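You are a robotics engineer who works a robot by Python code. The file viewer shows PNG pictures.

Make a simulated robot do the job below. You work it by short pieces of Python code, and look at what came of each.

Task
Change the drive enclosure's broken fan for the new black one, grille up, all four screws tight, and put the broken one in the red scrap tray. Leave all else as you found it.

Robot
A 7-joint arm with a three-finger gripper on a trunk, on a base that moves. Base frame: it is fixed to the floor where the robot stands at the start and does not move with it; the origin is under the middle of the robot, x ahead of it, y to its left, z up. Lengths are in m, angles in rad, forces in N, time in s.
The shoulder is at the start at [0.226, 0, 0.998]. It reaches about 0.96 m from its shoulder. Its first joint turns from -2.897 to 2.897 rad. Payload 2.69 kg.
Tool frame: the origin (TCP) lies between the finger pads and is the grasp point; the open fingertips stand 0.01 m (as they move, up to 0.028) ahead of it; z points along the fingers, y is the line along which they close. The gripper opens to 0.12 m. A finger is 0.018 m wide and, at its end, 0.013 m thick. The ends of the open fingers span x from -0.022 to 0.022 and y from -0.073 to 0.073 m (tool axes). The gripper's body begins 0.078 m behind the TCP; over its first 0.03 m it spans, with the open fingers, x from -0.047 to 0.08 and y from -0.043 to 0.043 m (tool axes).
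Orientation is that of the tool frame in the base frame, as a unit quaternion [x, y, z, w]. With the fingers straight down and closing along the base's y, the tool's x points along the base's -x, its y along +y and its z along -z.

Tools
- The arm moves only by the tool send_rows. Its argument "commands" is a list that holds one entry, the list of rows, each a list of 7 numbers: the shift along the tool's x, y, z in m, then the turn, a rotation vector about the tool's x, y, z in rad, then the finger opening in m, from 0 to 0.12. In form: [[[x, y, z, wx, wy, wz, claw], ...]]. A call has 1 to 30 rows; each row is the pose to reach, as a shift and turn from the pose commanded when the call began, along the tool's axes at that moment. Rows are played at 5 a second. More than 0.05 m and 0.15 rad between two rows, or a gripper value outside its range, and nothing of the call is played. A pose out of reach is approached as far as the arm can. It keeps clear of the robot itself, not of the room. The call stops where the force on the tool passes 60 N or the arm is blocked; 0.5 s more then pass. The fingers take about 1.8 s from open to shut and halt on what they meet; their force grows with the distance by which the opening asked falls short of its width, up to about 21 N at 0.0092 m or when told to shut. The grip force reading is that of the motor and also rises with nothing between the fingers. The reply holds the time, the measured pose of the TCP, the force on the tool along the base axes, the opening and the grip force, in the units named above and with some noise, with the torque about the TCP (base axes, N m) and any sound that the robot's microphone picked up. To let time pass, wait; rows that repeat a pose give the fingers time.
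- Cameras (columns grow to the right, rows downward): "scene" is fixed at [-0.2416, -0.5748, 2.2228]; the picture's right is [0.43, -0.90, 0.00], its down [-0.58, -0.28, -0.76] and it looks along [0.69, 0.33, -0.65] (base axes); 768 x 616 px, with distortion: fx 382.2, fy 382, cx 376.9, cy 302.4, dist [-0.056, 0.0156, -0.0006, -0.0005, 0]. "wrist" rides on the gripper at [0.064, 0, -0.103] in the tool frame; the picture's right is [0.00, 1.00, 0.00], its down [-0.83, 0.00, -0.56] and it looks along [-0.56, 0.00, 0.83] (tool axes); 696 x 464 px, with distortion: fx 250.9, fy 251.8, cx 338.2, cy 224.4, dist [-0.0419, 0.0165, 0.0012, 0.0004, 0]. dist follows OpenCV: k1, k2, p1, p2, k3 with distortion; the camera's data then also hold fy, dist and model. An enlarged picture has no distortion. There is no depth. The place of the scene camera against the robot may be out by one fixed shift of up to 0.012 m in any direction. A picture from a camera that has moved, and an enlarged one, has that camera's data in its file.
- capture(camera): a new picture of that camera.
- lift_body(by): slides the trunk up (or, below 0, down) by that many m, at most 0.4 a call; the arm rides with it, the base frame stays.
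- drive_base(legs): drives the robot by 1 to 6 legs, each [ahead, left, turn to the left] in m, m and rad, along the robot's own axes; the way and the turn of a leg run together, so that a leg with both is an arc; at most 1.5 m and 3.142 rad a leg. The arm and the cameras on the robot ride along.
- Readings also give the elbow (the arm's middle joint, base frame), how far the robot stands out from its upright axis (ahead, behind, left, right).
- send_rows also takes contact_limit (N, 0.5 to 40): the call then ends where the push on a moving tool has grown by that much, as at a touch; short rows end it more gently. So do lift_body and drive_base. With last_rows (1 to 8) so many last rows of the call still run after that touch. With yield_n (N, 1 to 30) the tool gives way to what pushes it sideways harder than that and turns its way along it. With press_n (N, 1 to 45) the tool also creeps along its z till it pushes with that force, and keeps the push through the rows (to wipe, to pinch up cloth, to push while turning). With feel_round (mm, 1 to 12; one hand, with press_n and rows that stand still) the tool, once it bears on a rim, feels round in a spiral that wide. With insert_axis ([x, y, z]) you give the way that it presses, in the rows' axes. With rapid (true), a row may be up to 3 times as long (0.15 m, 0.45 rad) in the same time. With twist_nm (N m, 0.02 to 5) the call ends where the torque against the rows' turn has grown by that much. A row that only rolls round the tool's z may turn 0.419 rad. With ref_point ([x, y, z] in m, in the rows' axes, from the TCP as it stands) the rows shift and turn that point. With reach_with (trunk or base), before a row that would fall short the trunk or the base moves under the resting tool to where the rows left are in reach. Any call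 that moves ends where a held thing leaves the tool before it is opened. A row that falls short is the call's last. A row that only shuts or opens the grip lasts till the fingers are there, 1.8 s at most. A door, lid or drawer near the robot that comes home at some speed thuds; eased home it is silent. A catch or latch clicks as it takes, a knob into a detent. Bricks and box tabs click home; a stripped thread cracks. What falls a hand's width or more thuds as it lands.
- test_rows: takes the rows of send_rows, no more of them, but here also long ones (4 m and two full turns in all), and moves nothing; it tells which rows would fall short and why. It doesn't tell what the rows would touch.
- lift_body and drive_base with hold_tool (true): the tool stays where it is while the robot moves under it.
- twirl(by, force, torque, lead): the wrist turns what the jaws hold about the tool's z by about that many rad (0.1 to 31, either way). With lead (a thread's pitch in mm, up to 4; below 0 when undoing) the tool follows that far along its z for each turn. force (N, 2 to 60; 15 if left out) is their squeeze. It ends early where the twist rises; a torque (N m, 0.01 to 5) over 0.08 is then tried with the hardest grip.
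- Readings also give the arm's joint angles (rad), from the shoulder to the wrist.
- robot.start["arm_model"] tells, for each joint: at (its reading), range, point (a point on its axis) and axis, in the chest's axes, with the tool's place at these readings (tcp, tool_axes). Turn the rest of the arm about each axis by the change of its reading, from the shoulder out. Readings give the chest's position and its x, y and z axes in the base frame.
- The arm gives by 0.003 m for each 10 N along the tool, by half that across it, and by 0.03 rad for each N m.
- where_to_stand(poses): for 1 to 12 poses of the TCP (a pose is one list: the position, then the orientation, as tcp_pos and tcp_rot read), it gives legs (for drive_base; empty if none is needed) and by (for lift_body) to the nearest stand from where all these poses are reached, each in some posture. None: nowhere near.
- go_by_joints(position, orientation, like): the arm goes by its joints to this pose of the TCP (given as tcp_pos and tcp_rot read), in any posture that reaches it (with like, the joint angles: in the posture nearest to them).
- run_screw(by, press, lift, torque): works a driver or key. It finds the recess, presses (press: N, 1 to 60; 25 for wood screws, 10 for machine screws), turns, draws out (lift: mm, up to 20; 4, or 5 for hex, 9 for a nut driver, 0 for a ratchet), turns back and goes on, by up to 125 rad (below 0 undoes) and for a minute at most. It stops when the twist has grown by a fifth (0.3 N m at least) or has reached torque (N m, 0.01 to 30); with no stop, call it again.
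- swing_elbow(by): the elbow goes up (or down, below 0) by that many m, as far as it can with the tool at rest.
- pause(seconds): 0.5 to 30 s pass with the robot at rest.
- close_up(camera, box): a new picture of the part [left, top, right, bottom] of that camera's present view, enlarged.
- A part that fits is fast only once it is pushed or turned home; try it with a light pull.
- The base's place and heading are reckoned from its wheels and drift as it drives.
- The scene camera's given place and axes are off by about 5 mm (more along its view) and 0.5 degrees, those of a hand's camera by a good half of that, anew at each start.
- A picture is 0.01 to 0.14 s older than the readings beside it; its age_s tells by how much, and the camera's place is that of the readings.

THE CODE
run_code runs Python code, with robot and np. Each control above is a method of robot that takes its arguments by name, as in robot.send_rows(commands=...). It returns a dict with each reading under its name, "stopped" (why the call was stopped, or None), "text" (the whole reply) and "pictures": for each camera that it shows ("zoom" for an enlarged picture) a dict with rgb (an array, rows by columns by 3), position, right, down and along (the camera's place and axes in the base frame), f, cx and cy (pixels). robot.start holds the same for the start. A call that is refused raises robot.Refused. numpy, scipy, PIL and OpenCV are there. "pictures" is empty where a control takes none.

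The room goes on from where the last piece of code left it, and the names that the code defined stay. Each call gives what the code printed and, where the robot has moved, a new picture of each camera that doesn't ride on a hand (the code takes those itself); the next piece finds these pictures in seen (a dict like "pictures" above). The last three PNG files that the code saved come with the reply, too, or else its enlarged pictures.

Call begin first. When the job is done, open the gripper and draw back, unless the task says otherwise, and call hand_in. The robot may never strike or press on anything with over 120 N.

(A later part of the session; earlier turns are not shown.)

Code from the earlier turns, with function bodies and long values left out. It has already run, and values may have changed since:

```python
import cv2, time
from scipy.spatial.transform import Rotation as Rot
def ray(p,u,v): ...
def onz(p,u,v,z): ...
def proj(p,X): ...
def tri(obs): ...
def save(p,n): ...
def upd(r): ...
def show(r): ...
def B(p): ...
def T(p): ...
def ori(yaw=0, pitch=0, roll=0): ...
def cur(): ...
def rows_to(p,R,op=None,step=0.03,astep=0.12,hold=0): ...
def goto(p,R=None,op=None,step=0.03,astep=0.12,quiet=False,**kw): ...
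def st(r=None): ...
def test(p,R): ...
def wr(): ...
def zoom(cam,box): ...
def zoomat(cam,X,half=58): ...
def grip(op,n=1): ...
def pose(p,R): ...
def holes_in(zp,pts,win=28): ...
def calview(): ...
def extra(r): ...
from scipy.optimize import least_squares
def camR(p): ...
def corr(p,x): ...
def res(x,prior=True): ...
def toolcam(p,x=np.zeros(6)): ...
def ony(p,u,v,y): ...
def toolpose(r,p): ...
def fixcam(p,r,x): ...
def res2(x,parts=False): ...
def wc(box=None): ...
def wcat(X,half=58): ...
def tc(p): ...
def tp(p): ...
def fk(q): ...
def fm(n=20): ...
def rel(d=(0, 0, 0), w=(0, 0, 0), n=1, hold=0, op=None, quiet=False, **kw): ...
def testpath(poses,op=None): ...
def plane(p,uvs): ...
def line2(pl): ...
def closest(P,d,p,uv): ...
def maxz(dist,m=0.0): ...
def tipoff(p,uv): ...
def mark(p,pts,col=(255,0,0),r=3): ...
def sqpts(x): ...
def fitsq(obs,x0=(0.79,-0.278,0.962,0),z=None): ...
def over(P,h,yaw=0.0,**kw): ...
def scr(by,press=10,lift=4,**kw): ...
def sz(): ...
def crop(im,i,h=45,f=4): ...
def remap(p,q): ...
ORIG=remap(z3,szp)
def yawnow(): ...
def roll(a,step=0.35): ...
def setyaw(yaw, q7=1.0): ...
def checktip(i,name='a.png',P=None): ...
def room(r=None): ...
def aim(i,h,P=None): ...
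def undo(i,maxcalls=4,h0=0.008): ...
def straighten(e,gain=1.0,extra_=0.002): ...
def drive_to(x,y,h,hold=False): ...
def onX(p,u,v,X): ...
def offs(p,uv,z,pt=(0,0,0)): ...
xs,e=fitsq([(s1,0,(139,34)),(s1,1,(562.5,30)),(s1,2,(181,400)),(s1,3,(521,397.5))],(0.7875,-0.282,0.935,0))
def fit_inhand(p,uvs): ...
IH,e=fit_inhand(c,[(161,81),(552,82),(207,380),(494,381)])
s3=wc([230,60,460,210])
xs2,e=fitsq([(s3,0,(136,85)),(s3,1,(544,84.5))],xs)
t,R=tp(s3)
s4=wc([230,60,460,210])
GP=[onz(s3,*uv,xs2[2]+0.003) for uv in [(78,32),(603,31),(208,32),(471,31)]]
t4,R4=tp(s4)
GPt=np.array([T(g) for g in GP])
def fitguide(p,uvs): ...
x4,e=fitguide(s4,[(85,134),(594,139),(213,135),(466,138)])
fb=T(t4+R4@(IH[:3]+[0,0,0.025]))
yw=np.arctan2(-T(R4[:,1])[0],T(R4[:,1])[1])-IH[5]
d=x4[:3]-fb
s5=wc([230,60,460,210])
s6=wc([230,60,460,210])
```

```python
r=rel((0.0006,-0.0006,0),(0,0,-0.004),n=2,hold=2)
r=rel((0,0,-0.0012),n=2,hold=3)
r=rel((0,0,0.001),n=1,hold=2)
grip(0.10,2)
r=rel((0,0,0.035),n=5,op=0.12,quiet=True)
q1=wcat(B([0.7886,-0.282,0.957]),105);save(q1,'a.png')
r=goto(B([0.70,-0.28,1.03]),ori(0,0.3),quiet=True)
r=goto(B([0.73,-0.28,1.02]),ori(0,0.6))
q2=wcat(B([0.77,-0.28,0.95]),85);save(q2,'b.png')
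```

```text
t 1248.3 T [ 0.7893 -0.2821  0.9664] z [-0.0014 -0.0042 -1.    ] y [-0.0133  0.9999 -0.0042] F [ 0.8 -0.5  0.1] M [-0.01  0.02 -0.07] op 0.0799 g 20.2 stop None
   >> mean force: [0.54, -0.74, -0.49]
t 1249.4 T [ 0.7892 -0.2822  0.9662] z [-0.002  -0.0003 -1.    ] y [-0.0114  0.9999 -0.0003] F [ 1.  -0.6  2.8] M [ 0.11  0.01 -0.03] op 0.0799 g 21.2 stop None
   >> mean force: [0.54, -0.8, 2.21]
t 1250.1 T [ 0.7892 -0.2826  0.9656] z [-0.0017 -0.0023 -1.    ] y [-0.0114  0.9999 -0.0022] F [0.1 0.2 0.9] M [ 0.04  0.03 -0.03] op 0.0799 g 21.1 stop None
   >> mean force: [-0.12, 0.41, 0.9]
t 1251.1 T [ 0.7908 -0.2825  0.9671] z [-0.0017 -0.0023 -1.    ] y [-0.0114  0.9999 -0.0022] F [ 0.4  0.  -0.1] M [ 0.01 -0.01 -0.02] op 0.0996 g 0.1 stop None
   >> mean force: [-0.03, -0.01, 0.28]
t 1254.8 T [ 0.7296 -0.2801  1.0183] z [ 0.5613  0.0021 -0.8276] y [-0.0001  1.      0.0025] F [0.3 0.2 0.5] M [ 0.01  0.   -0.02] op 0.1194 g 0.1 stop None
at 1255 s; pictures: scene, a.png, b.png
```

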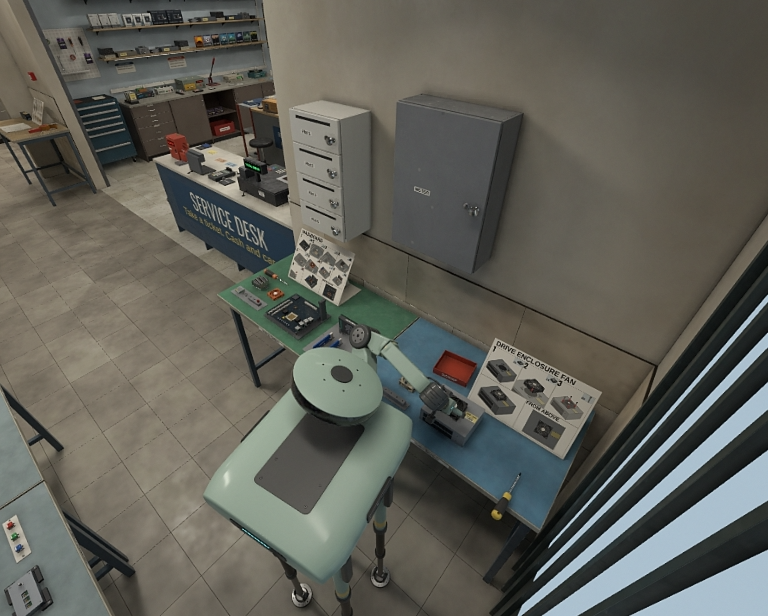

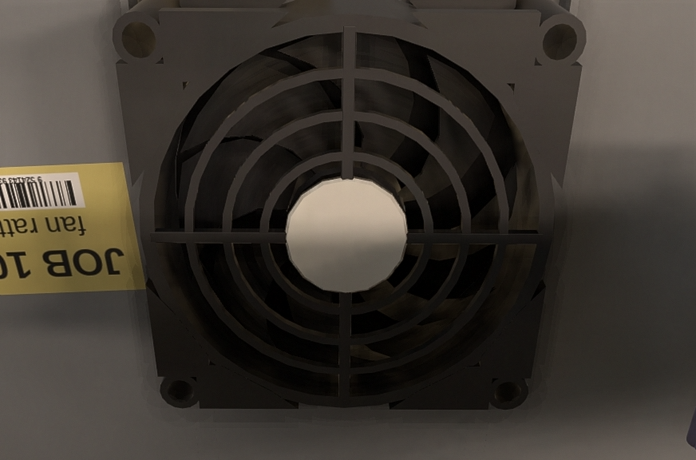

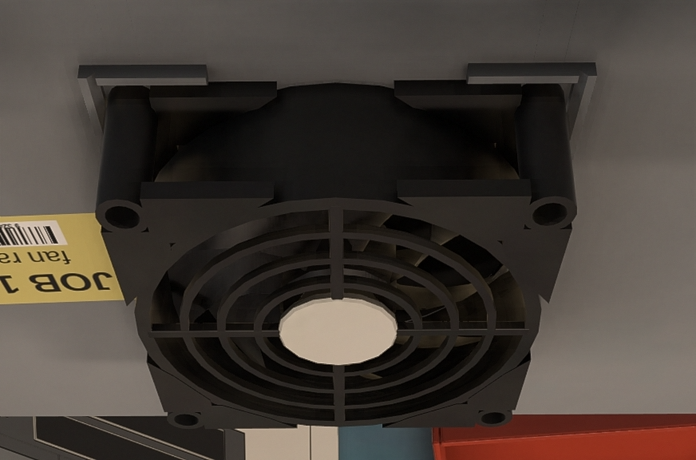

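```python
oq1=[(q1,i,uv) for i,uv in enumerate([(139,40),(561,41),(180,390),(509,393)])]
oq2=[(q2,i,uv) for i,uv in enumerate([(122,218),(550,214),(186,419),(494,417)])]
for o in (oq1,oq2,oq1+oq2): XN,e=fitsq(o);print(XN,e)
r=goto(B([0.76,-0.2,1.03]),ori(0,0),quiet=True)
r=goto(B([0.80,-0.05,1.0]),ori(0,0),quiet=True)
r=goto(B([0.815,-0.05,0.94]),ori(0,0));room()
o1_=wcat(B([0.825,-0.05,0.895]),105);save(o1_,'a.png')
```

```text
[ 0.7896 -0.2827  0.9572  0.0097] [ 0.1 -0.8 -0.2  0.3  0.6  1.2 -0.5 -0.4]
[ 0.7908 -0.282   0.958   0.0132] [ 0.1 -0.5 -0.1 -0.3  0.5  0.6 -0.5  0.4]
[ 0.7895 -0.2824  0.9586  0.011 ] [-0.   0.1  3.6  0.7  1.2  4.4  2.4  2.4 -3.6 -3.2 -0.  -2.4 -2.4  0.  -1.4  0.1]
t 1258.8 T [ 0.8143 -0.0493  0.9416] z [-0.0005  0.004  -1.    ] y [-0.0012  1.      0.004 ] F [-0.1 -0.4 -0.1] M [0.02 0.01 0.01] op 0.1194 g 0.0 stop None
[-1.084, 1.806, 1.229, 2.066, 1.196, 1.752, 2.279] ["joints allow a turn about the tool's z of: [0.698, -5.411]"]
at 1259 s; pictures: scene, a.png
```

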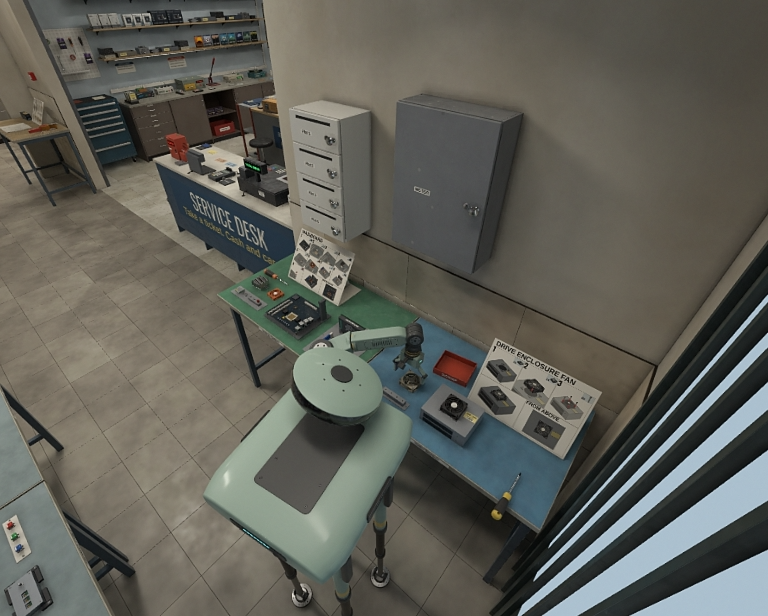

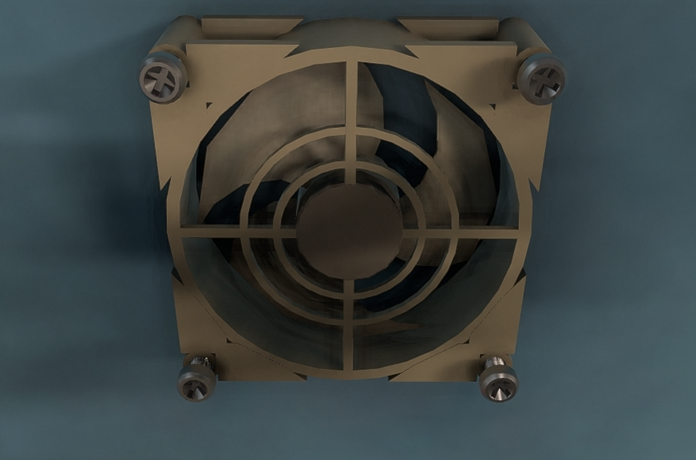

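```python
XO,e=fitsq([(o1_,i,uv) for i,uv in enumerate([(160,81),(544,82),(195,389),(501,388)])],(0.83,-0.05,0.894,0));print(XO,e)
OS=[onz(o1_,*uv,0.8935) for uv in [(160,81),(544,82),(195,389),(501,388)]];print([T(p) for p in OS])
r=goto(OS[0]+[0,0,0.028+0.012],ori(0,0),op=0.024,step=0.01)
r=rel((0,0,-0.008),n=2,hold=2)
GB=[301,145,381,225]
g=wc(GB);save(mark(tc(g),[[0,0,0.028],[0,0,0.032]]),'a.png')
```

```text
[ 0.8307 -0.0499  0.892  -0.0009] [-0.5 -0.2 -0.   0.1  0.8 -0.6 -0.1  0.7]
[array([ 0.7945, -0.0852,  0.8935]), array([ 0.7945, -0.0145,  0.8935]), array([ 0.8654, -0.0855,  0.8935]), array([ 0.8651, -0.0145,  0.8935])]
t 1260.3 T [ 0.7941 -0.0843  0.9321] z [ 0.0006  0.0102 -0.9999] y [-0.0032  0.9999  0.0102] F [ 0.2 -0.3 -0.1] M [-0.02  0.01 -0.02] op 0.0241 g 0.6 stop None
t 1261.2 T [ 0.7938 -0.0865  0.9246] z [ 0.0006  0.0102 -0.9999] y [-0.0032  0.9999  0.0102] F [-0.7  0.5 -0.6] M [-0.04  0.02 -0.01] op 0.0241 g 0.0 stop None
   >> mean force: [-0.17, -0.17, 0.5]
at 1261 s; pictures: scene, a.png
```

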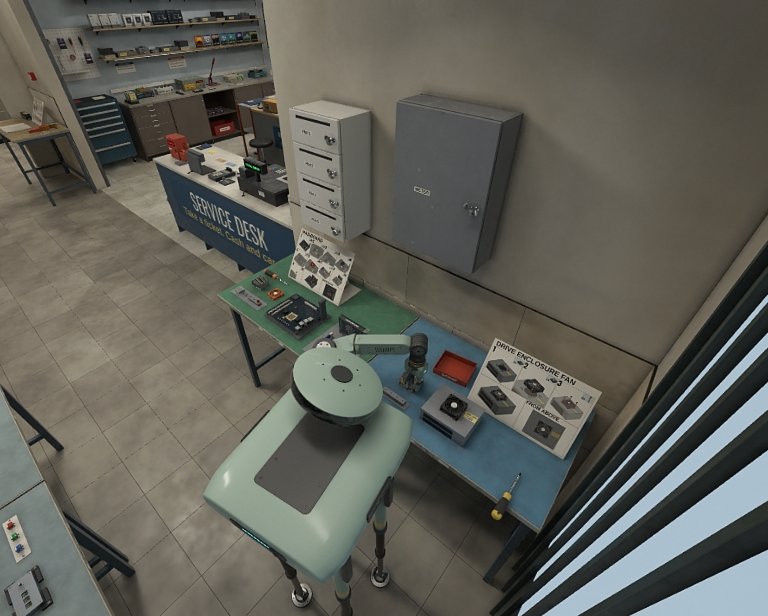

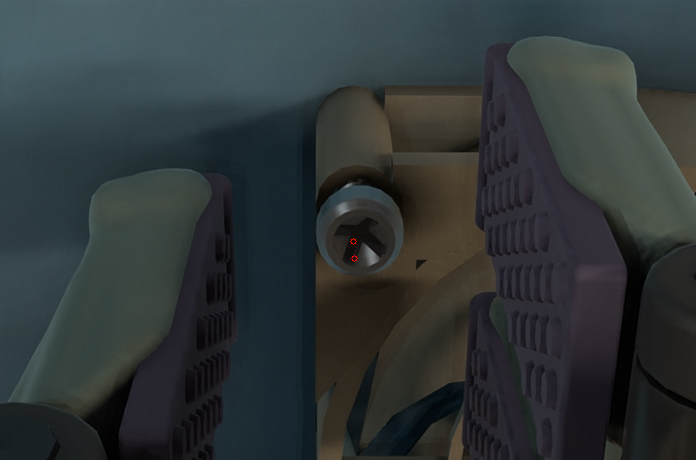

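```python
r=rel((0,0.0006,0),n=1,quiet=True)
r=rel((0,0,-0.018),n=15,contact_limit=2)
print(fm(2));st()
g0=wc(GB)
r=rel((0,0,0.004),n=2,hold=2)
g=wc(GB);save(np.hstack([mark(tc(x),[[0,0,0.028],[0,0,0.021]])[:,200:520] for x in (g0,g)]),'a.png')
```

```text
t 1264.8 T [ 0.7957 -0.0848  0.9132] z [ 0.0006  0.0102 -0.9999] y [-0.0032  0.9999  0.0102] F [-1.1 -0.4 -0.8] M [ 0.02  0.01 -0.02] op 0.0241 g 0.0 stop stopped in row 13: the force on the tool changed by as much as was asked; the commanded pose now lies on the row's line, as far along as the tool got
   >> stopped in row 13: the force on the tool changed by as much as was asked; the commanded pose now lies on the row's line, as far along as the tool got
(array([ 0.0759, -0.031 ,  0.135 ]), array([0.0048, 0.0013, 0.005 ]))
t 1265.8 T [ 0.7958 -0.0848  0.9132] z [ 0.0006  0.0102 -0.9999] y [-0.0032  0.9999  0.0102] F [ 0.1 -0.2  0.4] M [-0.    0.01  0.  ] op 0.0241 g 0.0 stop None
t 1266.6 T [ 0.7937 -0.0845  0.9172] z [ 0.0006  0.0102 -0.9999] y [-0.0032  0.9999  0.0102] F [ 0.1  0.1 -0.3] M [-0.   -0.02 -0.03] op 0.0241 g 0.0 stop None
   >> mean force: [-0.49, 0.24, -0.04]
at 1267 s; pictures: scene, a.png
```

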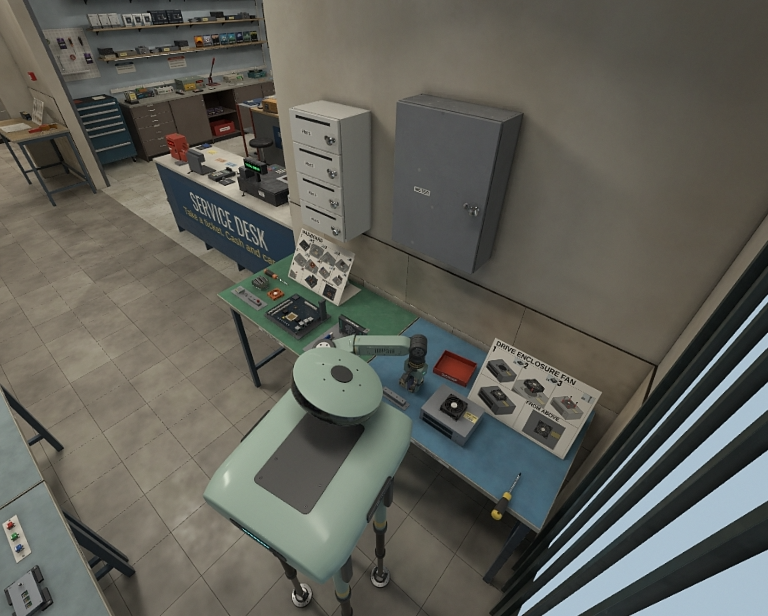

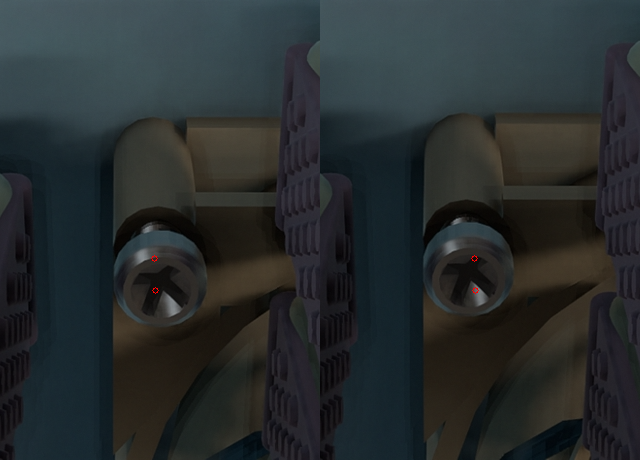

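```python
r=rel((0.0003,-0.0004,-0.003),n=2,hold=2)
ims=[]
for op in (0.012,0.008,0.0045):
    grip(op,3);ims.append(mark(tc(wc(GB)),[[0,0,0.028],[0,0,0.0225]])[:,200:520])
save(np.hstack(ims),'a.png')
```

```text
t 1267.5 T [ 0.795  -0.0846  0.9134] z [ 0.0006  0.0102 -0.9999] y [-0.0032  0.9999  0.0102] F [-0.1  0.2  0.2] M [-0.05 -0.   -0.01] op 0.0241 g 0.0 stop None
   >> mean force: [-0.69, 0.12, 0.03]
t 1268.5 T [ 0.795  -0.0846  0.9134] z [ 0.0006  0.0102 -0.9999] y [-0.0032  0.9999  0.0102] F [-0.1  0.3  0.8] M [-0.03  0.03 -0.01] op 0.0119 g 0.1 stop None
   >> mean force: [0.15, 0.01, -0.11]
t 1269.5 T [ 0.795  -0.0846  0.9134] z [ 0.0006  0.0102 -0.9999] y [-0.0032  0.9999  0.0102] F [0.6 0.5 0.1] M [0.03 0.02 0.03] op 0.0079 g 0.2 stop None
   >> mean force: [0.13, -0.17, 0.17]
t 1270.3 T [ 0.795  -0.0846  0.9134] z [ 0.0006  0.0102 -0.9999] y [-0.0032  0.9999  0.0102] F [0.5 0.5 0.1] M [-0.02  0.   -0.01] op 0.0063 g 3.2 stop None
   >> mean force: [-0.14, -0.05, -0.08]
at 1270 s; pictures: scene, a.png
```

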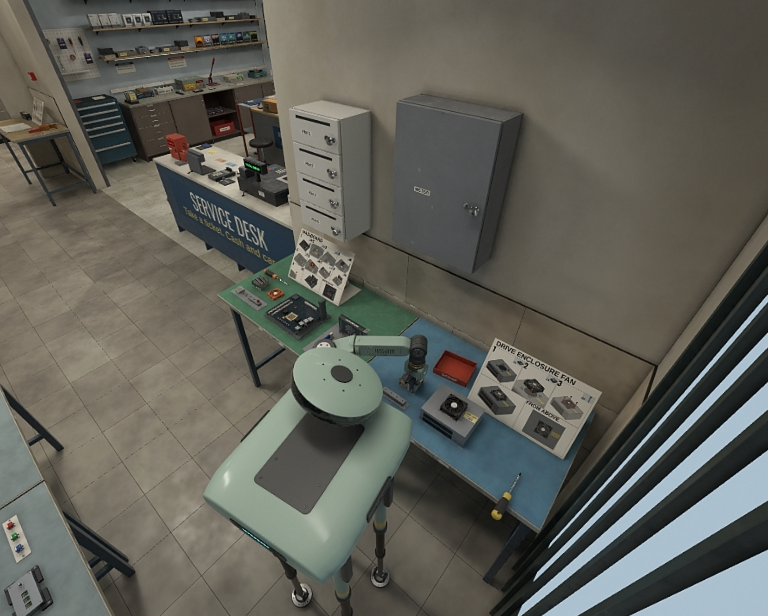

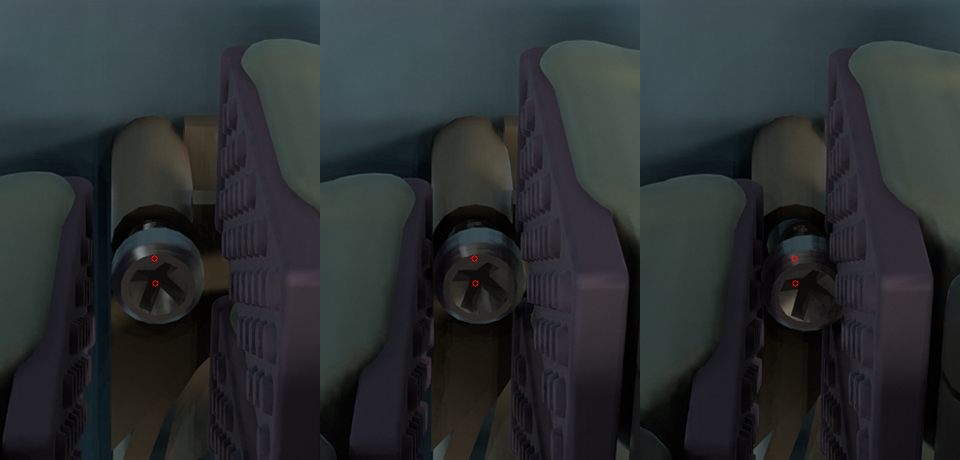

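```python
r=rel((0,-0.0008,0),n=1,hold=1,quiet=True)
r=rel((0,0,0.012),n=6)
g1=wc(GB)
r=rel((0,0,0.03),n=10)
g2=wc([311,140,371,200]);save(g1,'a.png');save(mark(tc(g2),[[0,0.0013,z_] for z_ in (0.0225,0.0265,0.04,0.057)]),'b.png')
save(zoomat('scene',cur()[0]+[0,0,-0.04],20),'c.png')
```

```text
t 1272.3 T [ 0.7941 -0.0843  0.9265] z [ 0.0026  0.0105 -0.9999] y [-0.0032  0.9999  0.0104] F [ 0.5 -1.1  0.4] M [-0.02  0.   -0.01] op 0.0063 g 3.4 stop None
t 1274.8 T [ 0.795  -0.0865  0.9575] z [ 0.0006  0.0102 -0.9999] y [-0.0032  0.9999  0.0102] F [-0.3  0.1  0.4] M [0.02 0.01 0.04] op 0.0063 g 3.2 stop None
at 1275 s; pictures: scene, a.png, b.png, c.png
```

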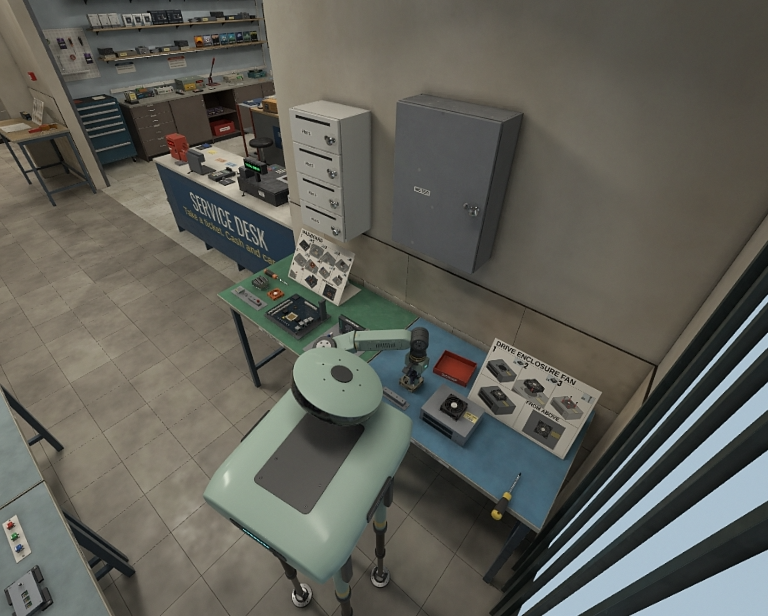

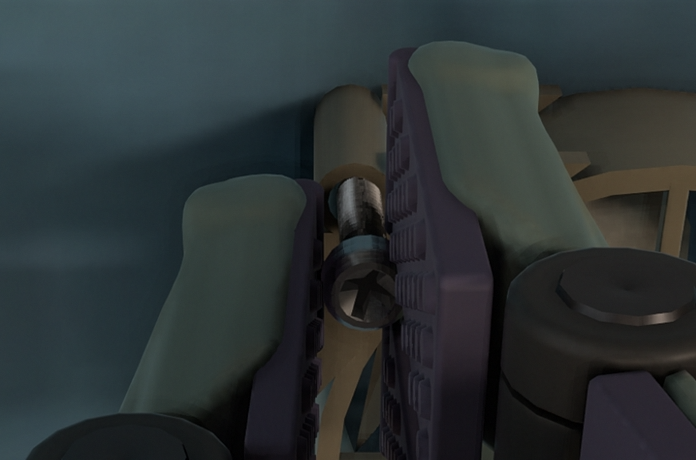

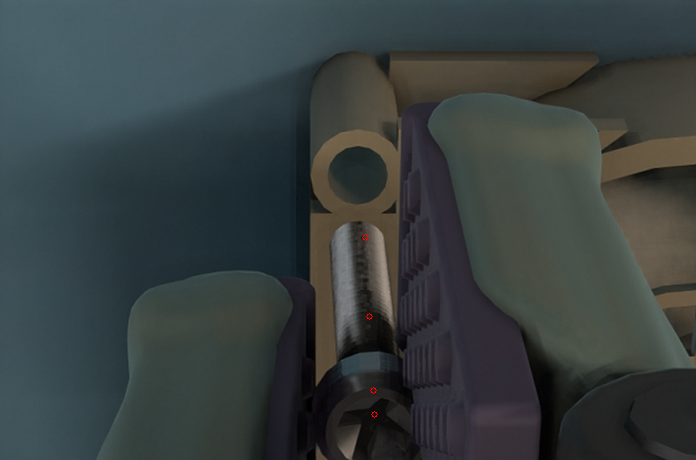

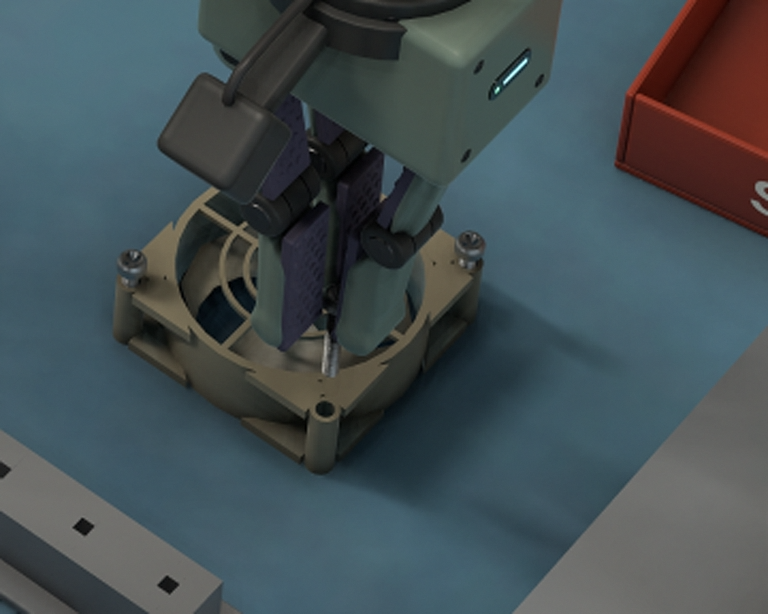

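```python
IB=[311,130,371,190]
STIP=onz(tc(g2),356,245,0.055);print(STIP,offs(g2,(358,175),0.8826,STIP))
NH=sqpts(np.array([0.7896,-0.2826,0.9575,0.011]))
def carry(i,h=0.006):
    p=cur()[0];goto([p[0],p[1],1.03],ori(0),step=0.015,quiet=True)
    R=ori(0);goto(NH[i]+[0,0,0.018]-R@STIP,R,step=0.02,quiet=True)
    return goto(NH[i]+[0,0,h]-R@STIP,R,step=0.004)
def bright(im,g=0.6): return (255*(im/255.)**g).astype(np.uint8)
r=carry(0);room()
v=wc(IB);t,R=tp(v);print(T(t+R@STIP-NH[0]))
save(bright(mark(v,[NH[0],t+R@STIP])),'a.png')
```

```text
[0.0001 0.0004 0.055 ] [ 0.0008  0.0006 -0.0197]
t 1279.8 T [ 0.7546 -0.3209  1.0196] z [ 0.0003 -0.002  -1.    ] y [-0.0012  1.     -0.002 ] F [ 0.1 -0.3 -0.2] M [-0.01 -0.    0.02] op 0.0063 g 3.4 stop None
[-0.414, 2.011, 1.133, 1.984, 0.984, 1.751, 1.611] ["joints allow a turn about the tool's z of: [1.396, -4.712]"]
[-0.0002 -0.001   0.0071]
at 1280 s; pictures: scene, a.png
```

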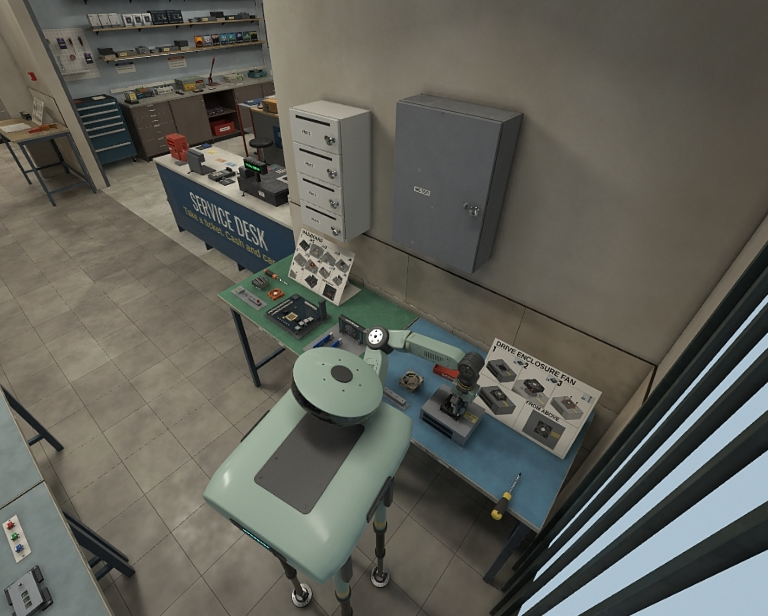

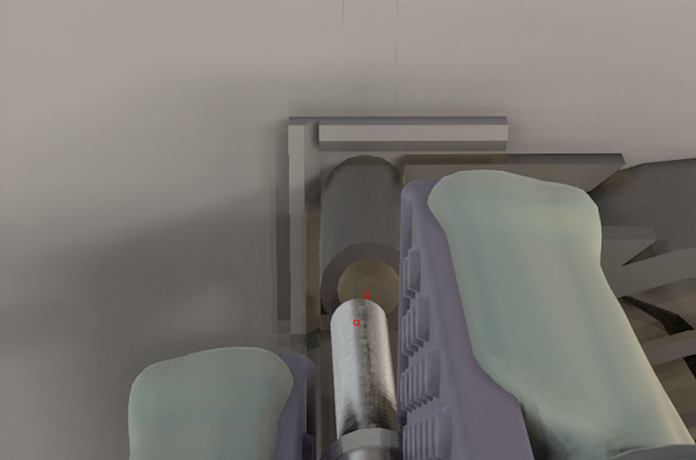

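```python
e=offs(v,(368,289),0.9575,STIP);print(e)
r=rel((e[0],e[1],e[2]+0.002),n=3,hold=2)
v=wc(IB);t,R=tp(v);print(T(t+R@STIP-NH[0]))
save(bright(mark(v,[t+R@STIP])),'a.png')
```

```text
[-0.0003  0.0011 -0.0071]
t 1280.9 T [ 0.7533 -0.3195  1.0146] z [ 0.  0. -1.] y [-0.0012  1.      0.    ] F [-0.4 -0.1  0. ] M [ 0.02  0.01 -0.02] op 0.0063 g 3.0 stop None
   >> mean force: [-0.23, -0.15, 0.22]
[-0.0008  0.0002  0.0021]
at 1281 s; pictures: scene, a.png
```

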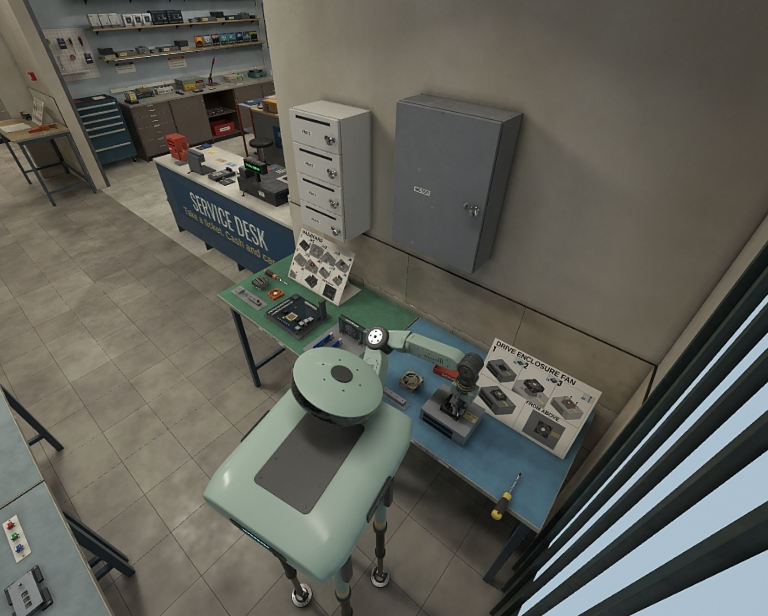

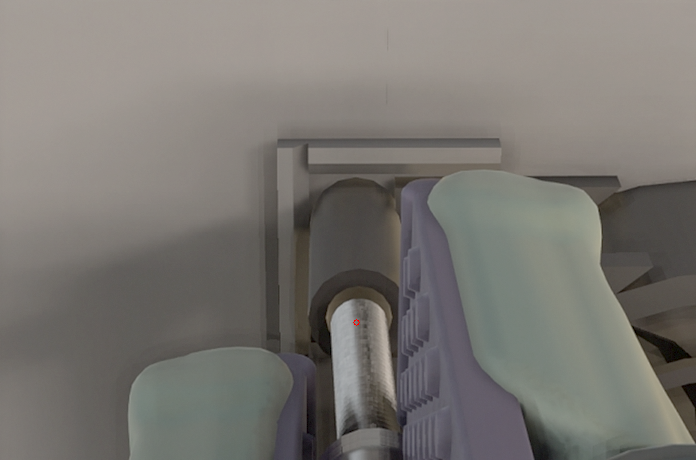

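```python
r=rel((0.0001,0.0001,-0.006),n=6,hold=1,contact_limit=2)
v=wc([311,140,371,200]);save(bright(v['rgb']),'a.png')
save(zoomat('scene',NH[0]+[0,0,0.01],20),'b.png')
```

```text
t 1282.5 T [ 0.7536 -0.3194  1.0067] z [-0.0017 -0.0023 -1.    ] y [-0.0012  1.     -0.0022] F [0.1 0.3 0. ] M [ 0.02 -0.03  0.01] op 0.0063 g 4.1 stop None
at 1283 s; pictures: scene, a.png, b.png
```

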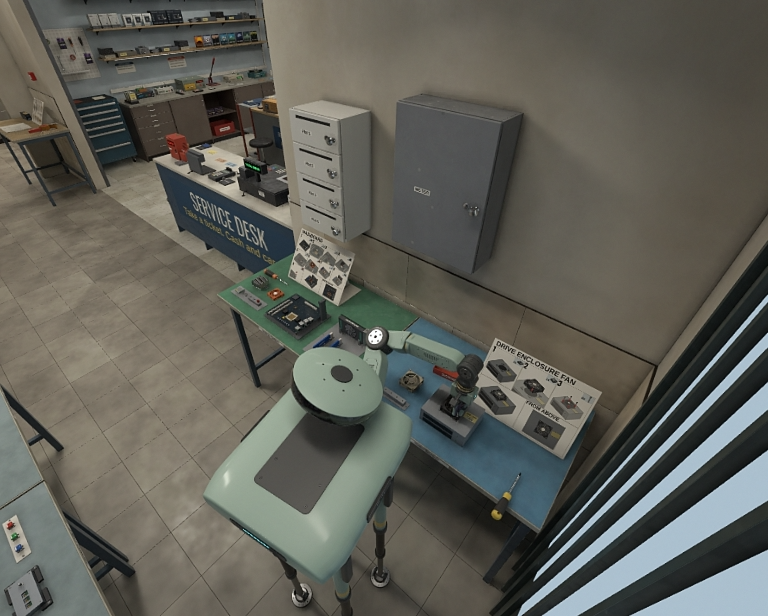

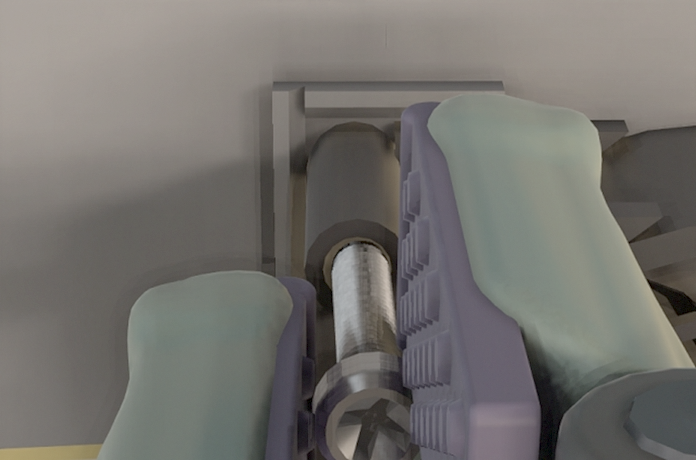

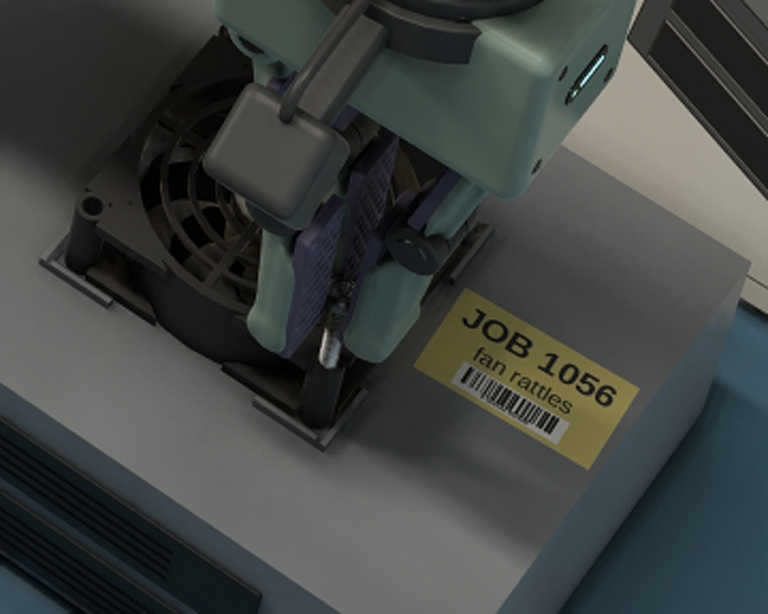

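```python
r=rel((0,-0.0002,0.9895-1.0075),n=12,hold=1,contact_limit=2)
a=wc(GB)
grip(0.016,3)
b=wc(GB)
r=rel((0,0,0.012),n=4,hold=1)
c=wc(GB)
save(bright(np.hstack([x['rgb'][:,200:520] for x in (a,b,c)])),'a.png')
r=rel((0,0.05,0.03),n=4,quiet=True)
save(np.hstack([crop(ORIG,0),crop(sz()['rgb'],0)]),'b.png')
```

```text
t 1285.3 T [ 0.7531 -0.3176  0.9883] z [-0.002  -0.0003 -1.    ] y [-0.0012  1.     -0.0003] F [-0.3 -0.1 -0.7] M [ 0.03  0.01 -0.05] op 0.0063 g 3.8 stop None
t 1286.3 T [ 0.7531 -0.3176  0.9883] z [-0.0017 -0.0023 -1.    ] y [-0.0012  1.     -0.0022] F [-0.7  0.3  0.2] M [ 0.02 -0.04  0.01] op 0.0159 g 0.1 stop None
   >> mean force: [-0.06, -0.27, 0.07]
t 1287.4 T [ 0.7535 -0.3193  1.0013] z [-0.0017 -0.0023 -1.    ] y [-0.0012  1.     -0.0022] F [ 0.2 -0.4  1.4] M [-0.01  0.03 -0.02] op 0.0159 g 0.1 stop None
at 1289 s; pictures: scene, a.png, b.png
```

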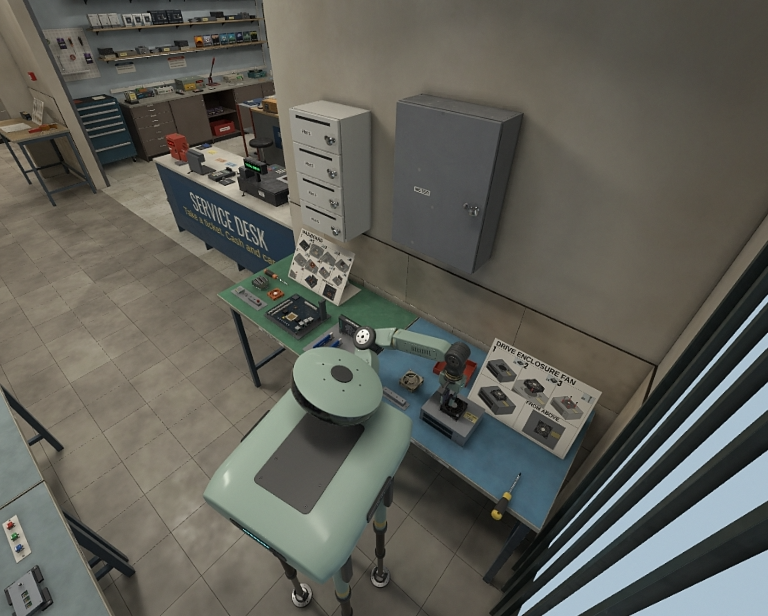

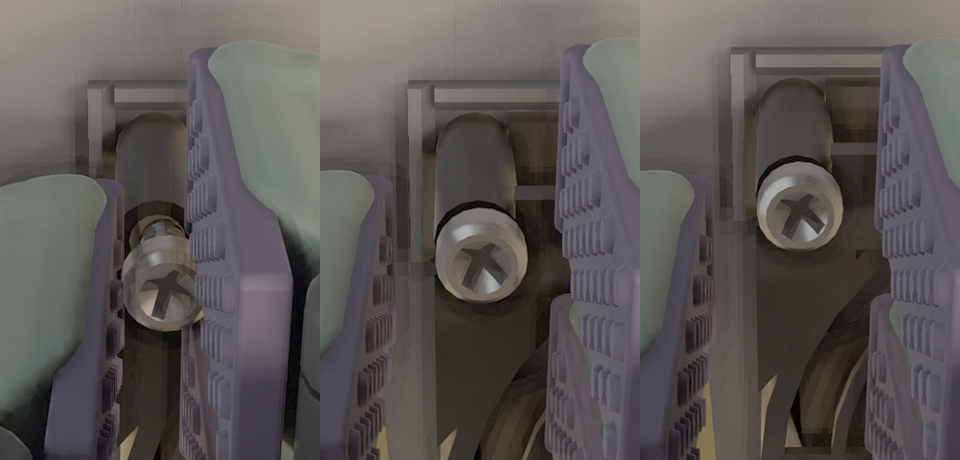

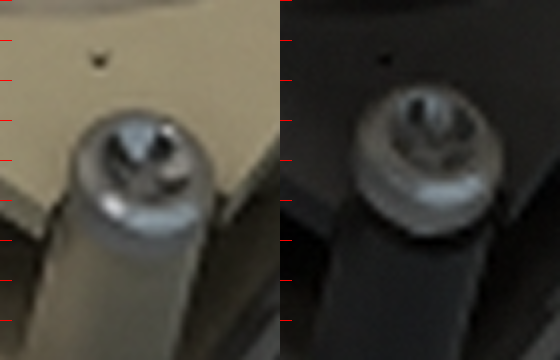

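```python
def prepick(i):
    p=cur()[0];goto([p[0],p[1],1.02],ori(0),op=0.024,step=0.02,quiet=True)
    goto(np.r_[OS[i][:2],1.02],ori(0),step=0.03,quiet=True)
    goto(np.r_[OS[i][:2],0.94],ori(0),step=0.02,quiet=True)
    goto(np.r_[OS[i][:2],0.925],ori(0),step=0.005)
    g=wc(GB);t,R=tp(g)
    save(bright(mark(g,[np.r_[t[:2]+(R[:2,2]*(t[2]-0.892)),0.892]])),'a.png');return g
g=prepick(1)
```

```text
t 1294.7 T [ 0.7953 -0.0131  0.9249] z [-0.0032 -0.0065 -1.    ] y [ 0.0008  1.     -0.0065] F [-0.2 -0.3  0.2] M [-0.01  0.01  0.01] op 0.0239 g 0.1 stop None
at 1295 s; pictures: scene, a.png
```

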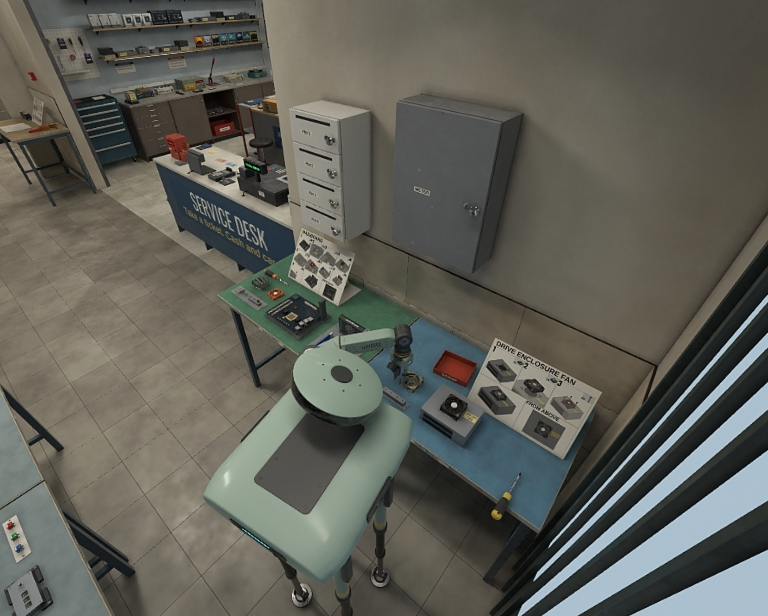

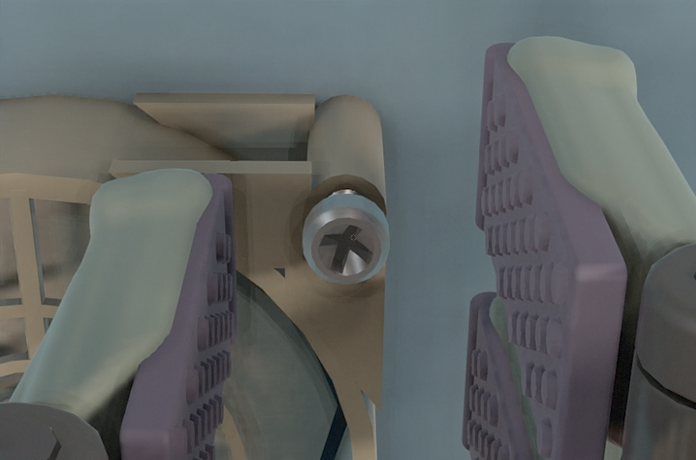

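```python
def down_on(g,uv):
    e=offs(g,uv,0.892,(0,0.001,0.03));print('off',e)
    rel((e[0],e[1],-0.006),n=3,quiet=True)
    rel((0,0,-0.009),n=9,contact_limit=2)
    rel((0,0,0.0007),n=1,hold=1,quiet=True)
    return wc(GB)
def gripscrew():
    grip(0.012,1);a=wc(GB);grip(0.0045,3);b=wc(GB)
    save(bright(np.hstack([mark(tc(x),[[0,0.0013,0.0213]])[:,200:520] for x in (a,b)])),'a.png')
g=down_on(g,(346,250));gripscrew()
```

```text
off [ 0.0014 -0.0017 -0.0028]
t 1297.8 T [ 0.7961 -0.0148  0.9127] z [-0.0012 -0.0062 -1.    ] y [ 0.0008  1.     -0.0062] F [-0.  -0.2 -0.2] M [-0.02 -0.01  0.01] op 0.0239 g 0.0 stop stopped in row 8: the force on the tool changed by as much as was asked; the commanded pose now lies on the row's line, as far along as the tool got
   >> stopped in row 8: the force on the tool changed by as much as was asked; the commanded pose now lies on the row's line, as far along as the tool got
t 1298.8 T [ 0.7969 -0.014   0.9138] z [-0.0032 -0.0065 -1.    ] y [ 0.0008  1.     -0.0065] F [ 0.6 -0.3  0.1] M [ 0.02  0.01 -0.01] op 0.0122 g 0.1 stop None
   >> mean force: [0.09, -0.19, 0.16]
t 1299.8 T [ 0.7969 -0.014   0.9138] z [-0.0032 -0.0065 -1.    ] y [ 0.0008  1.     -0.0065] F [ 0.1 -0.2 -0.1] M [-0.04  0.02  0.02] op 0.0052 g 3.2 stop None
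   >> mean force: [0.31, -0.25, 0.06]
at 1300 s; pictures: scene, a.png
```

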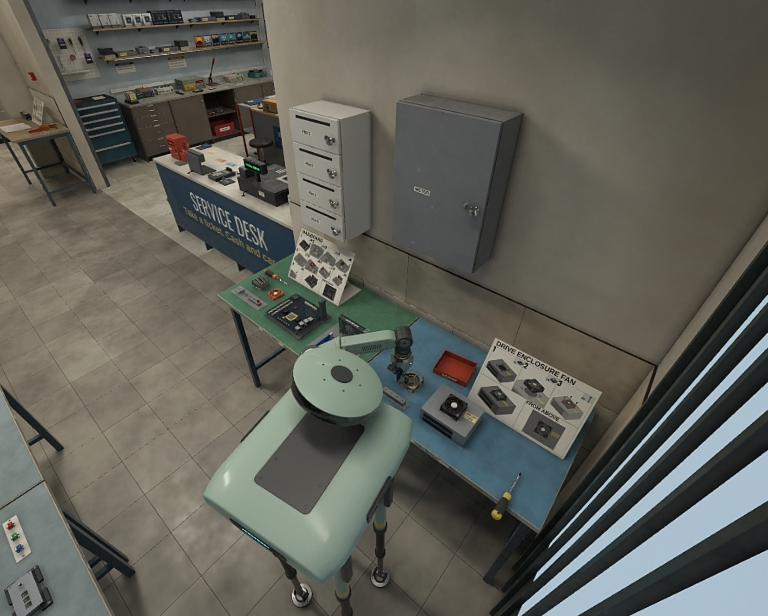

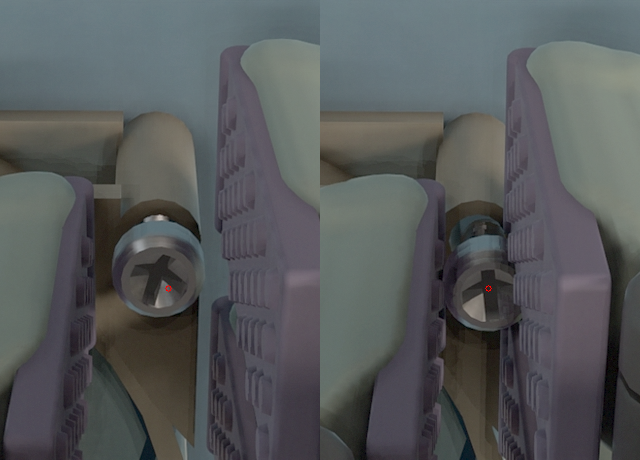

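```python
def draw():
    rel((0,0,0.012),n=6);a=wc([311,140,371,200])
    rel((0,0,0.03),n=10);b=wc([311,140,371,200])
    save(bright(np.hstack([mark(tc(x),[[0.0001,0.0004,0.055],[0,0.0013,0.0213]])[:,200:520] for x in (a,b)])),'a.png');return b
g2=draw()
```

```text
t 1301.3 T [ 0.7962 -0.0143  0.9261] z [-0.0012 -0.0062 -1.    ] y [ 0.0008  1.     -0.0062] F [ 0.2  0.5 -0.2] M [0.03 0.02 0.02] op 0.0052 g 3.8 stop None
t 1303.6 T [ 0.7954 -0.0146  0.9557] z [-0.0012 -0.0062 -1.    ] y [ 0.0008  1.     -0.0062] F [-0.3 -1.2  0.5] M [-0.01  0.03  0.01] op 0.0052 g 4.1 stop None
at 1304 s; pictures: scene, a.png
```

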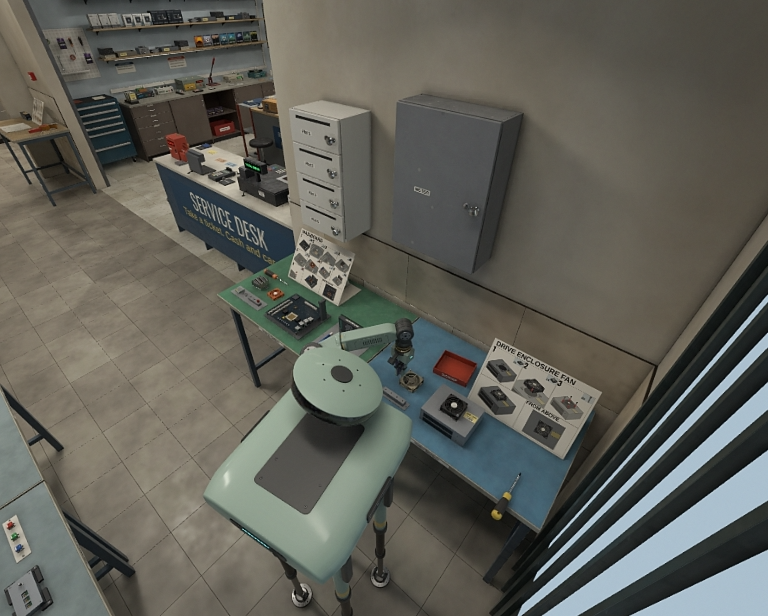

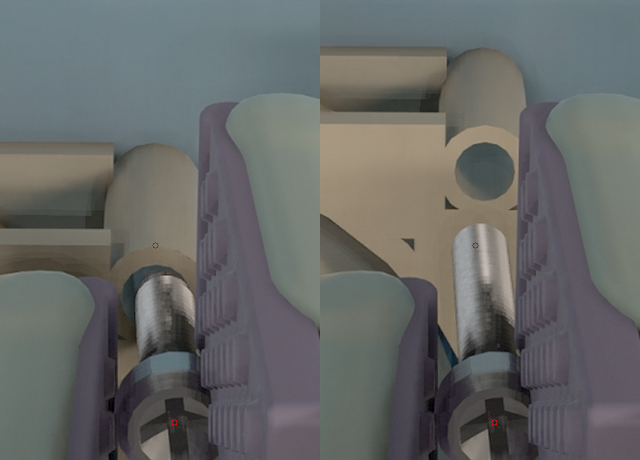

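```python
STIP=onz(tc(g2),360,247,0.055);print(STIP)
def look_ins():
    v=wc(IB);t,R=tp(v);p=t+R@STIP
    im=mark(v,[p]);
    for u_,v_ in proj(v,np.r_[p[:2],0.9575]): cv2.circle(im,(int(round(u_)),int(round(v_))),31,(0,255,0),1)
    save(bright(im),'a.png');print('tip above fan',p[2]-0.9575);return v
r=carry(1);v=look_ins()
```

```text
[-0.0001  0.0008  0.055 ]
t 1308.9 T [ 0.7556 -0.2488  1.0177] z [-0.0017 -0.0023 -1.    ] y [-0.0032  1.     -0.0022] F [0.3 0.5 0.8] M [-0.02 -0.01 -0.02] op 0.0052 g 3.7 stop None
tip above fan 0.006065283202817517
at 1309 s; pictures: scene, a.png
```

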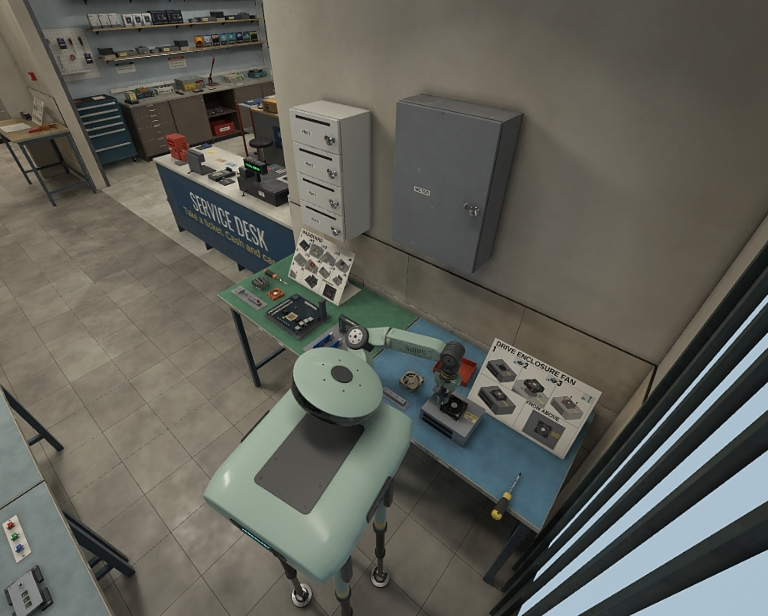

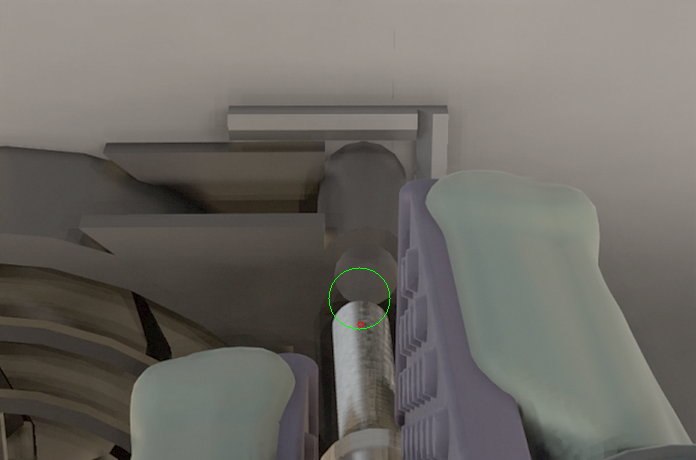

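```python
def align(v,uv,h=0.002):
    e=offs(v,uv,0.9575,STIP);print('off',e)
    rel((e[0],e[1],e[2]+h),n=3,hold=2,quiet=True);return look_ins()
v=align(v,(365,276))
```

```text
off [-0.0021  0.0005 -0.0061]
tip above fan 0.002570392472738603
at 1310 s; pictures: scene, a.png
```

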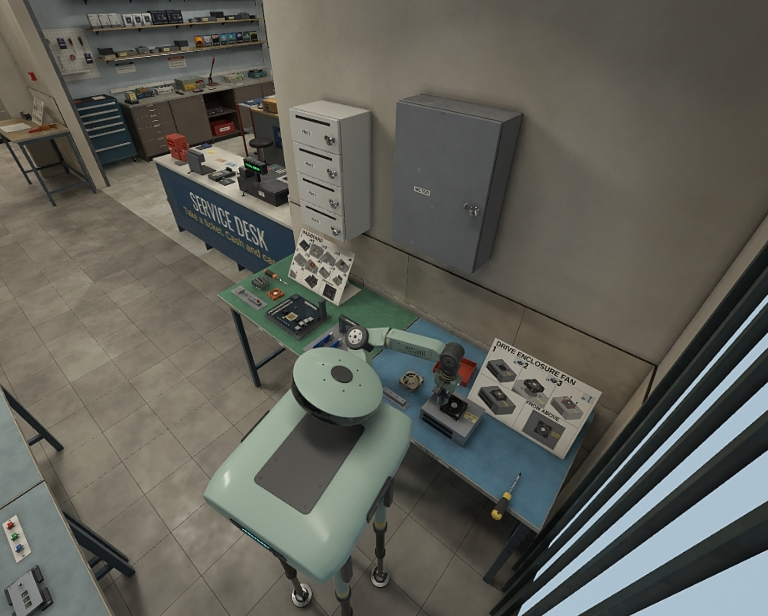

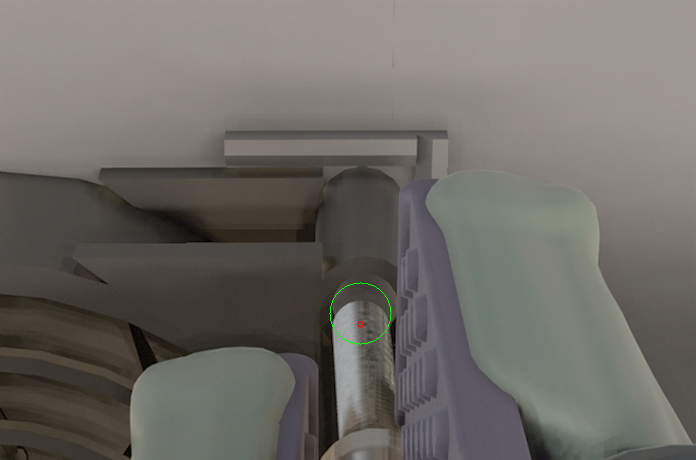

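```python
def enter(v,uv):
    e=offs(v,uv,0.9575,STIP);print('off',e)
    rel((e[0],e[1],-0.001),n=1,hold=2,quiet=True);a=wc([311,140,371,200])
    rel((0,0,-0.006),n=6,hold=1,contact_limit=2);b=wc([311,140,371,200])
    save(bright(np.hstack([mark(tc(x),[STIP,[0,0.0013,0.0213]])[:,200:520] for x in (a,b)])),'a.png')
enter(v,(364,308))
```

```text
off [-0.0004  0.0003 -0.0026]
t 1312.3 T [ 0.7531 -0.2479  1.0072] z [-0.002  -0.0003 -1.    ] y [-0.0032  1.     -0.0003] F [-0.7 -0.2 -0.1] M [ 0.02 -0.   -0.03] op 0.0052 g 3.9 stop None
at 1312 s; pictures: scene, a.png
```

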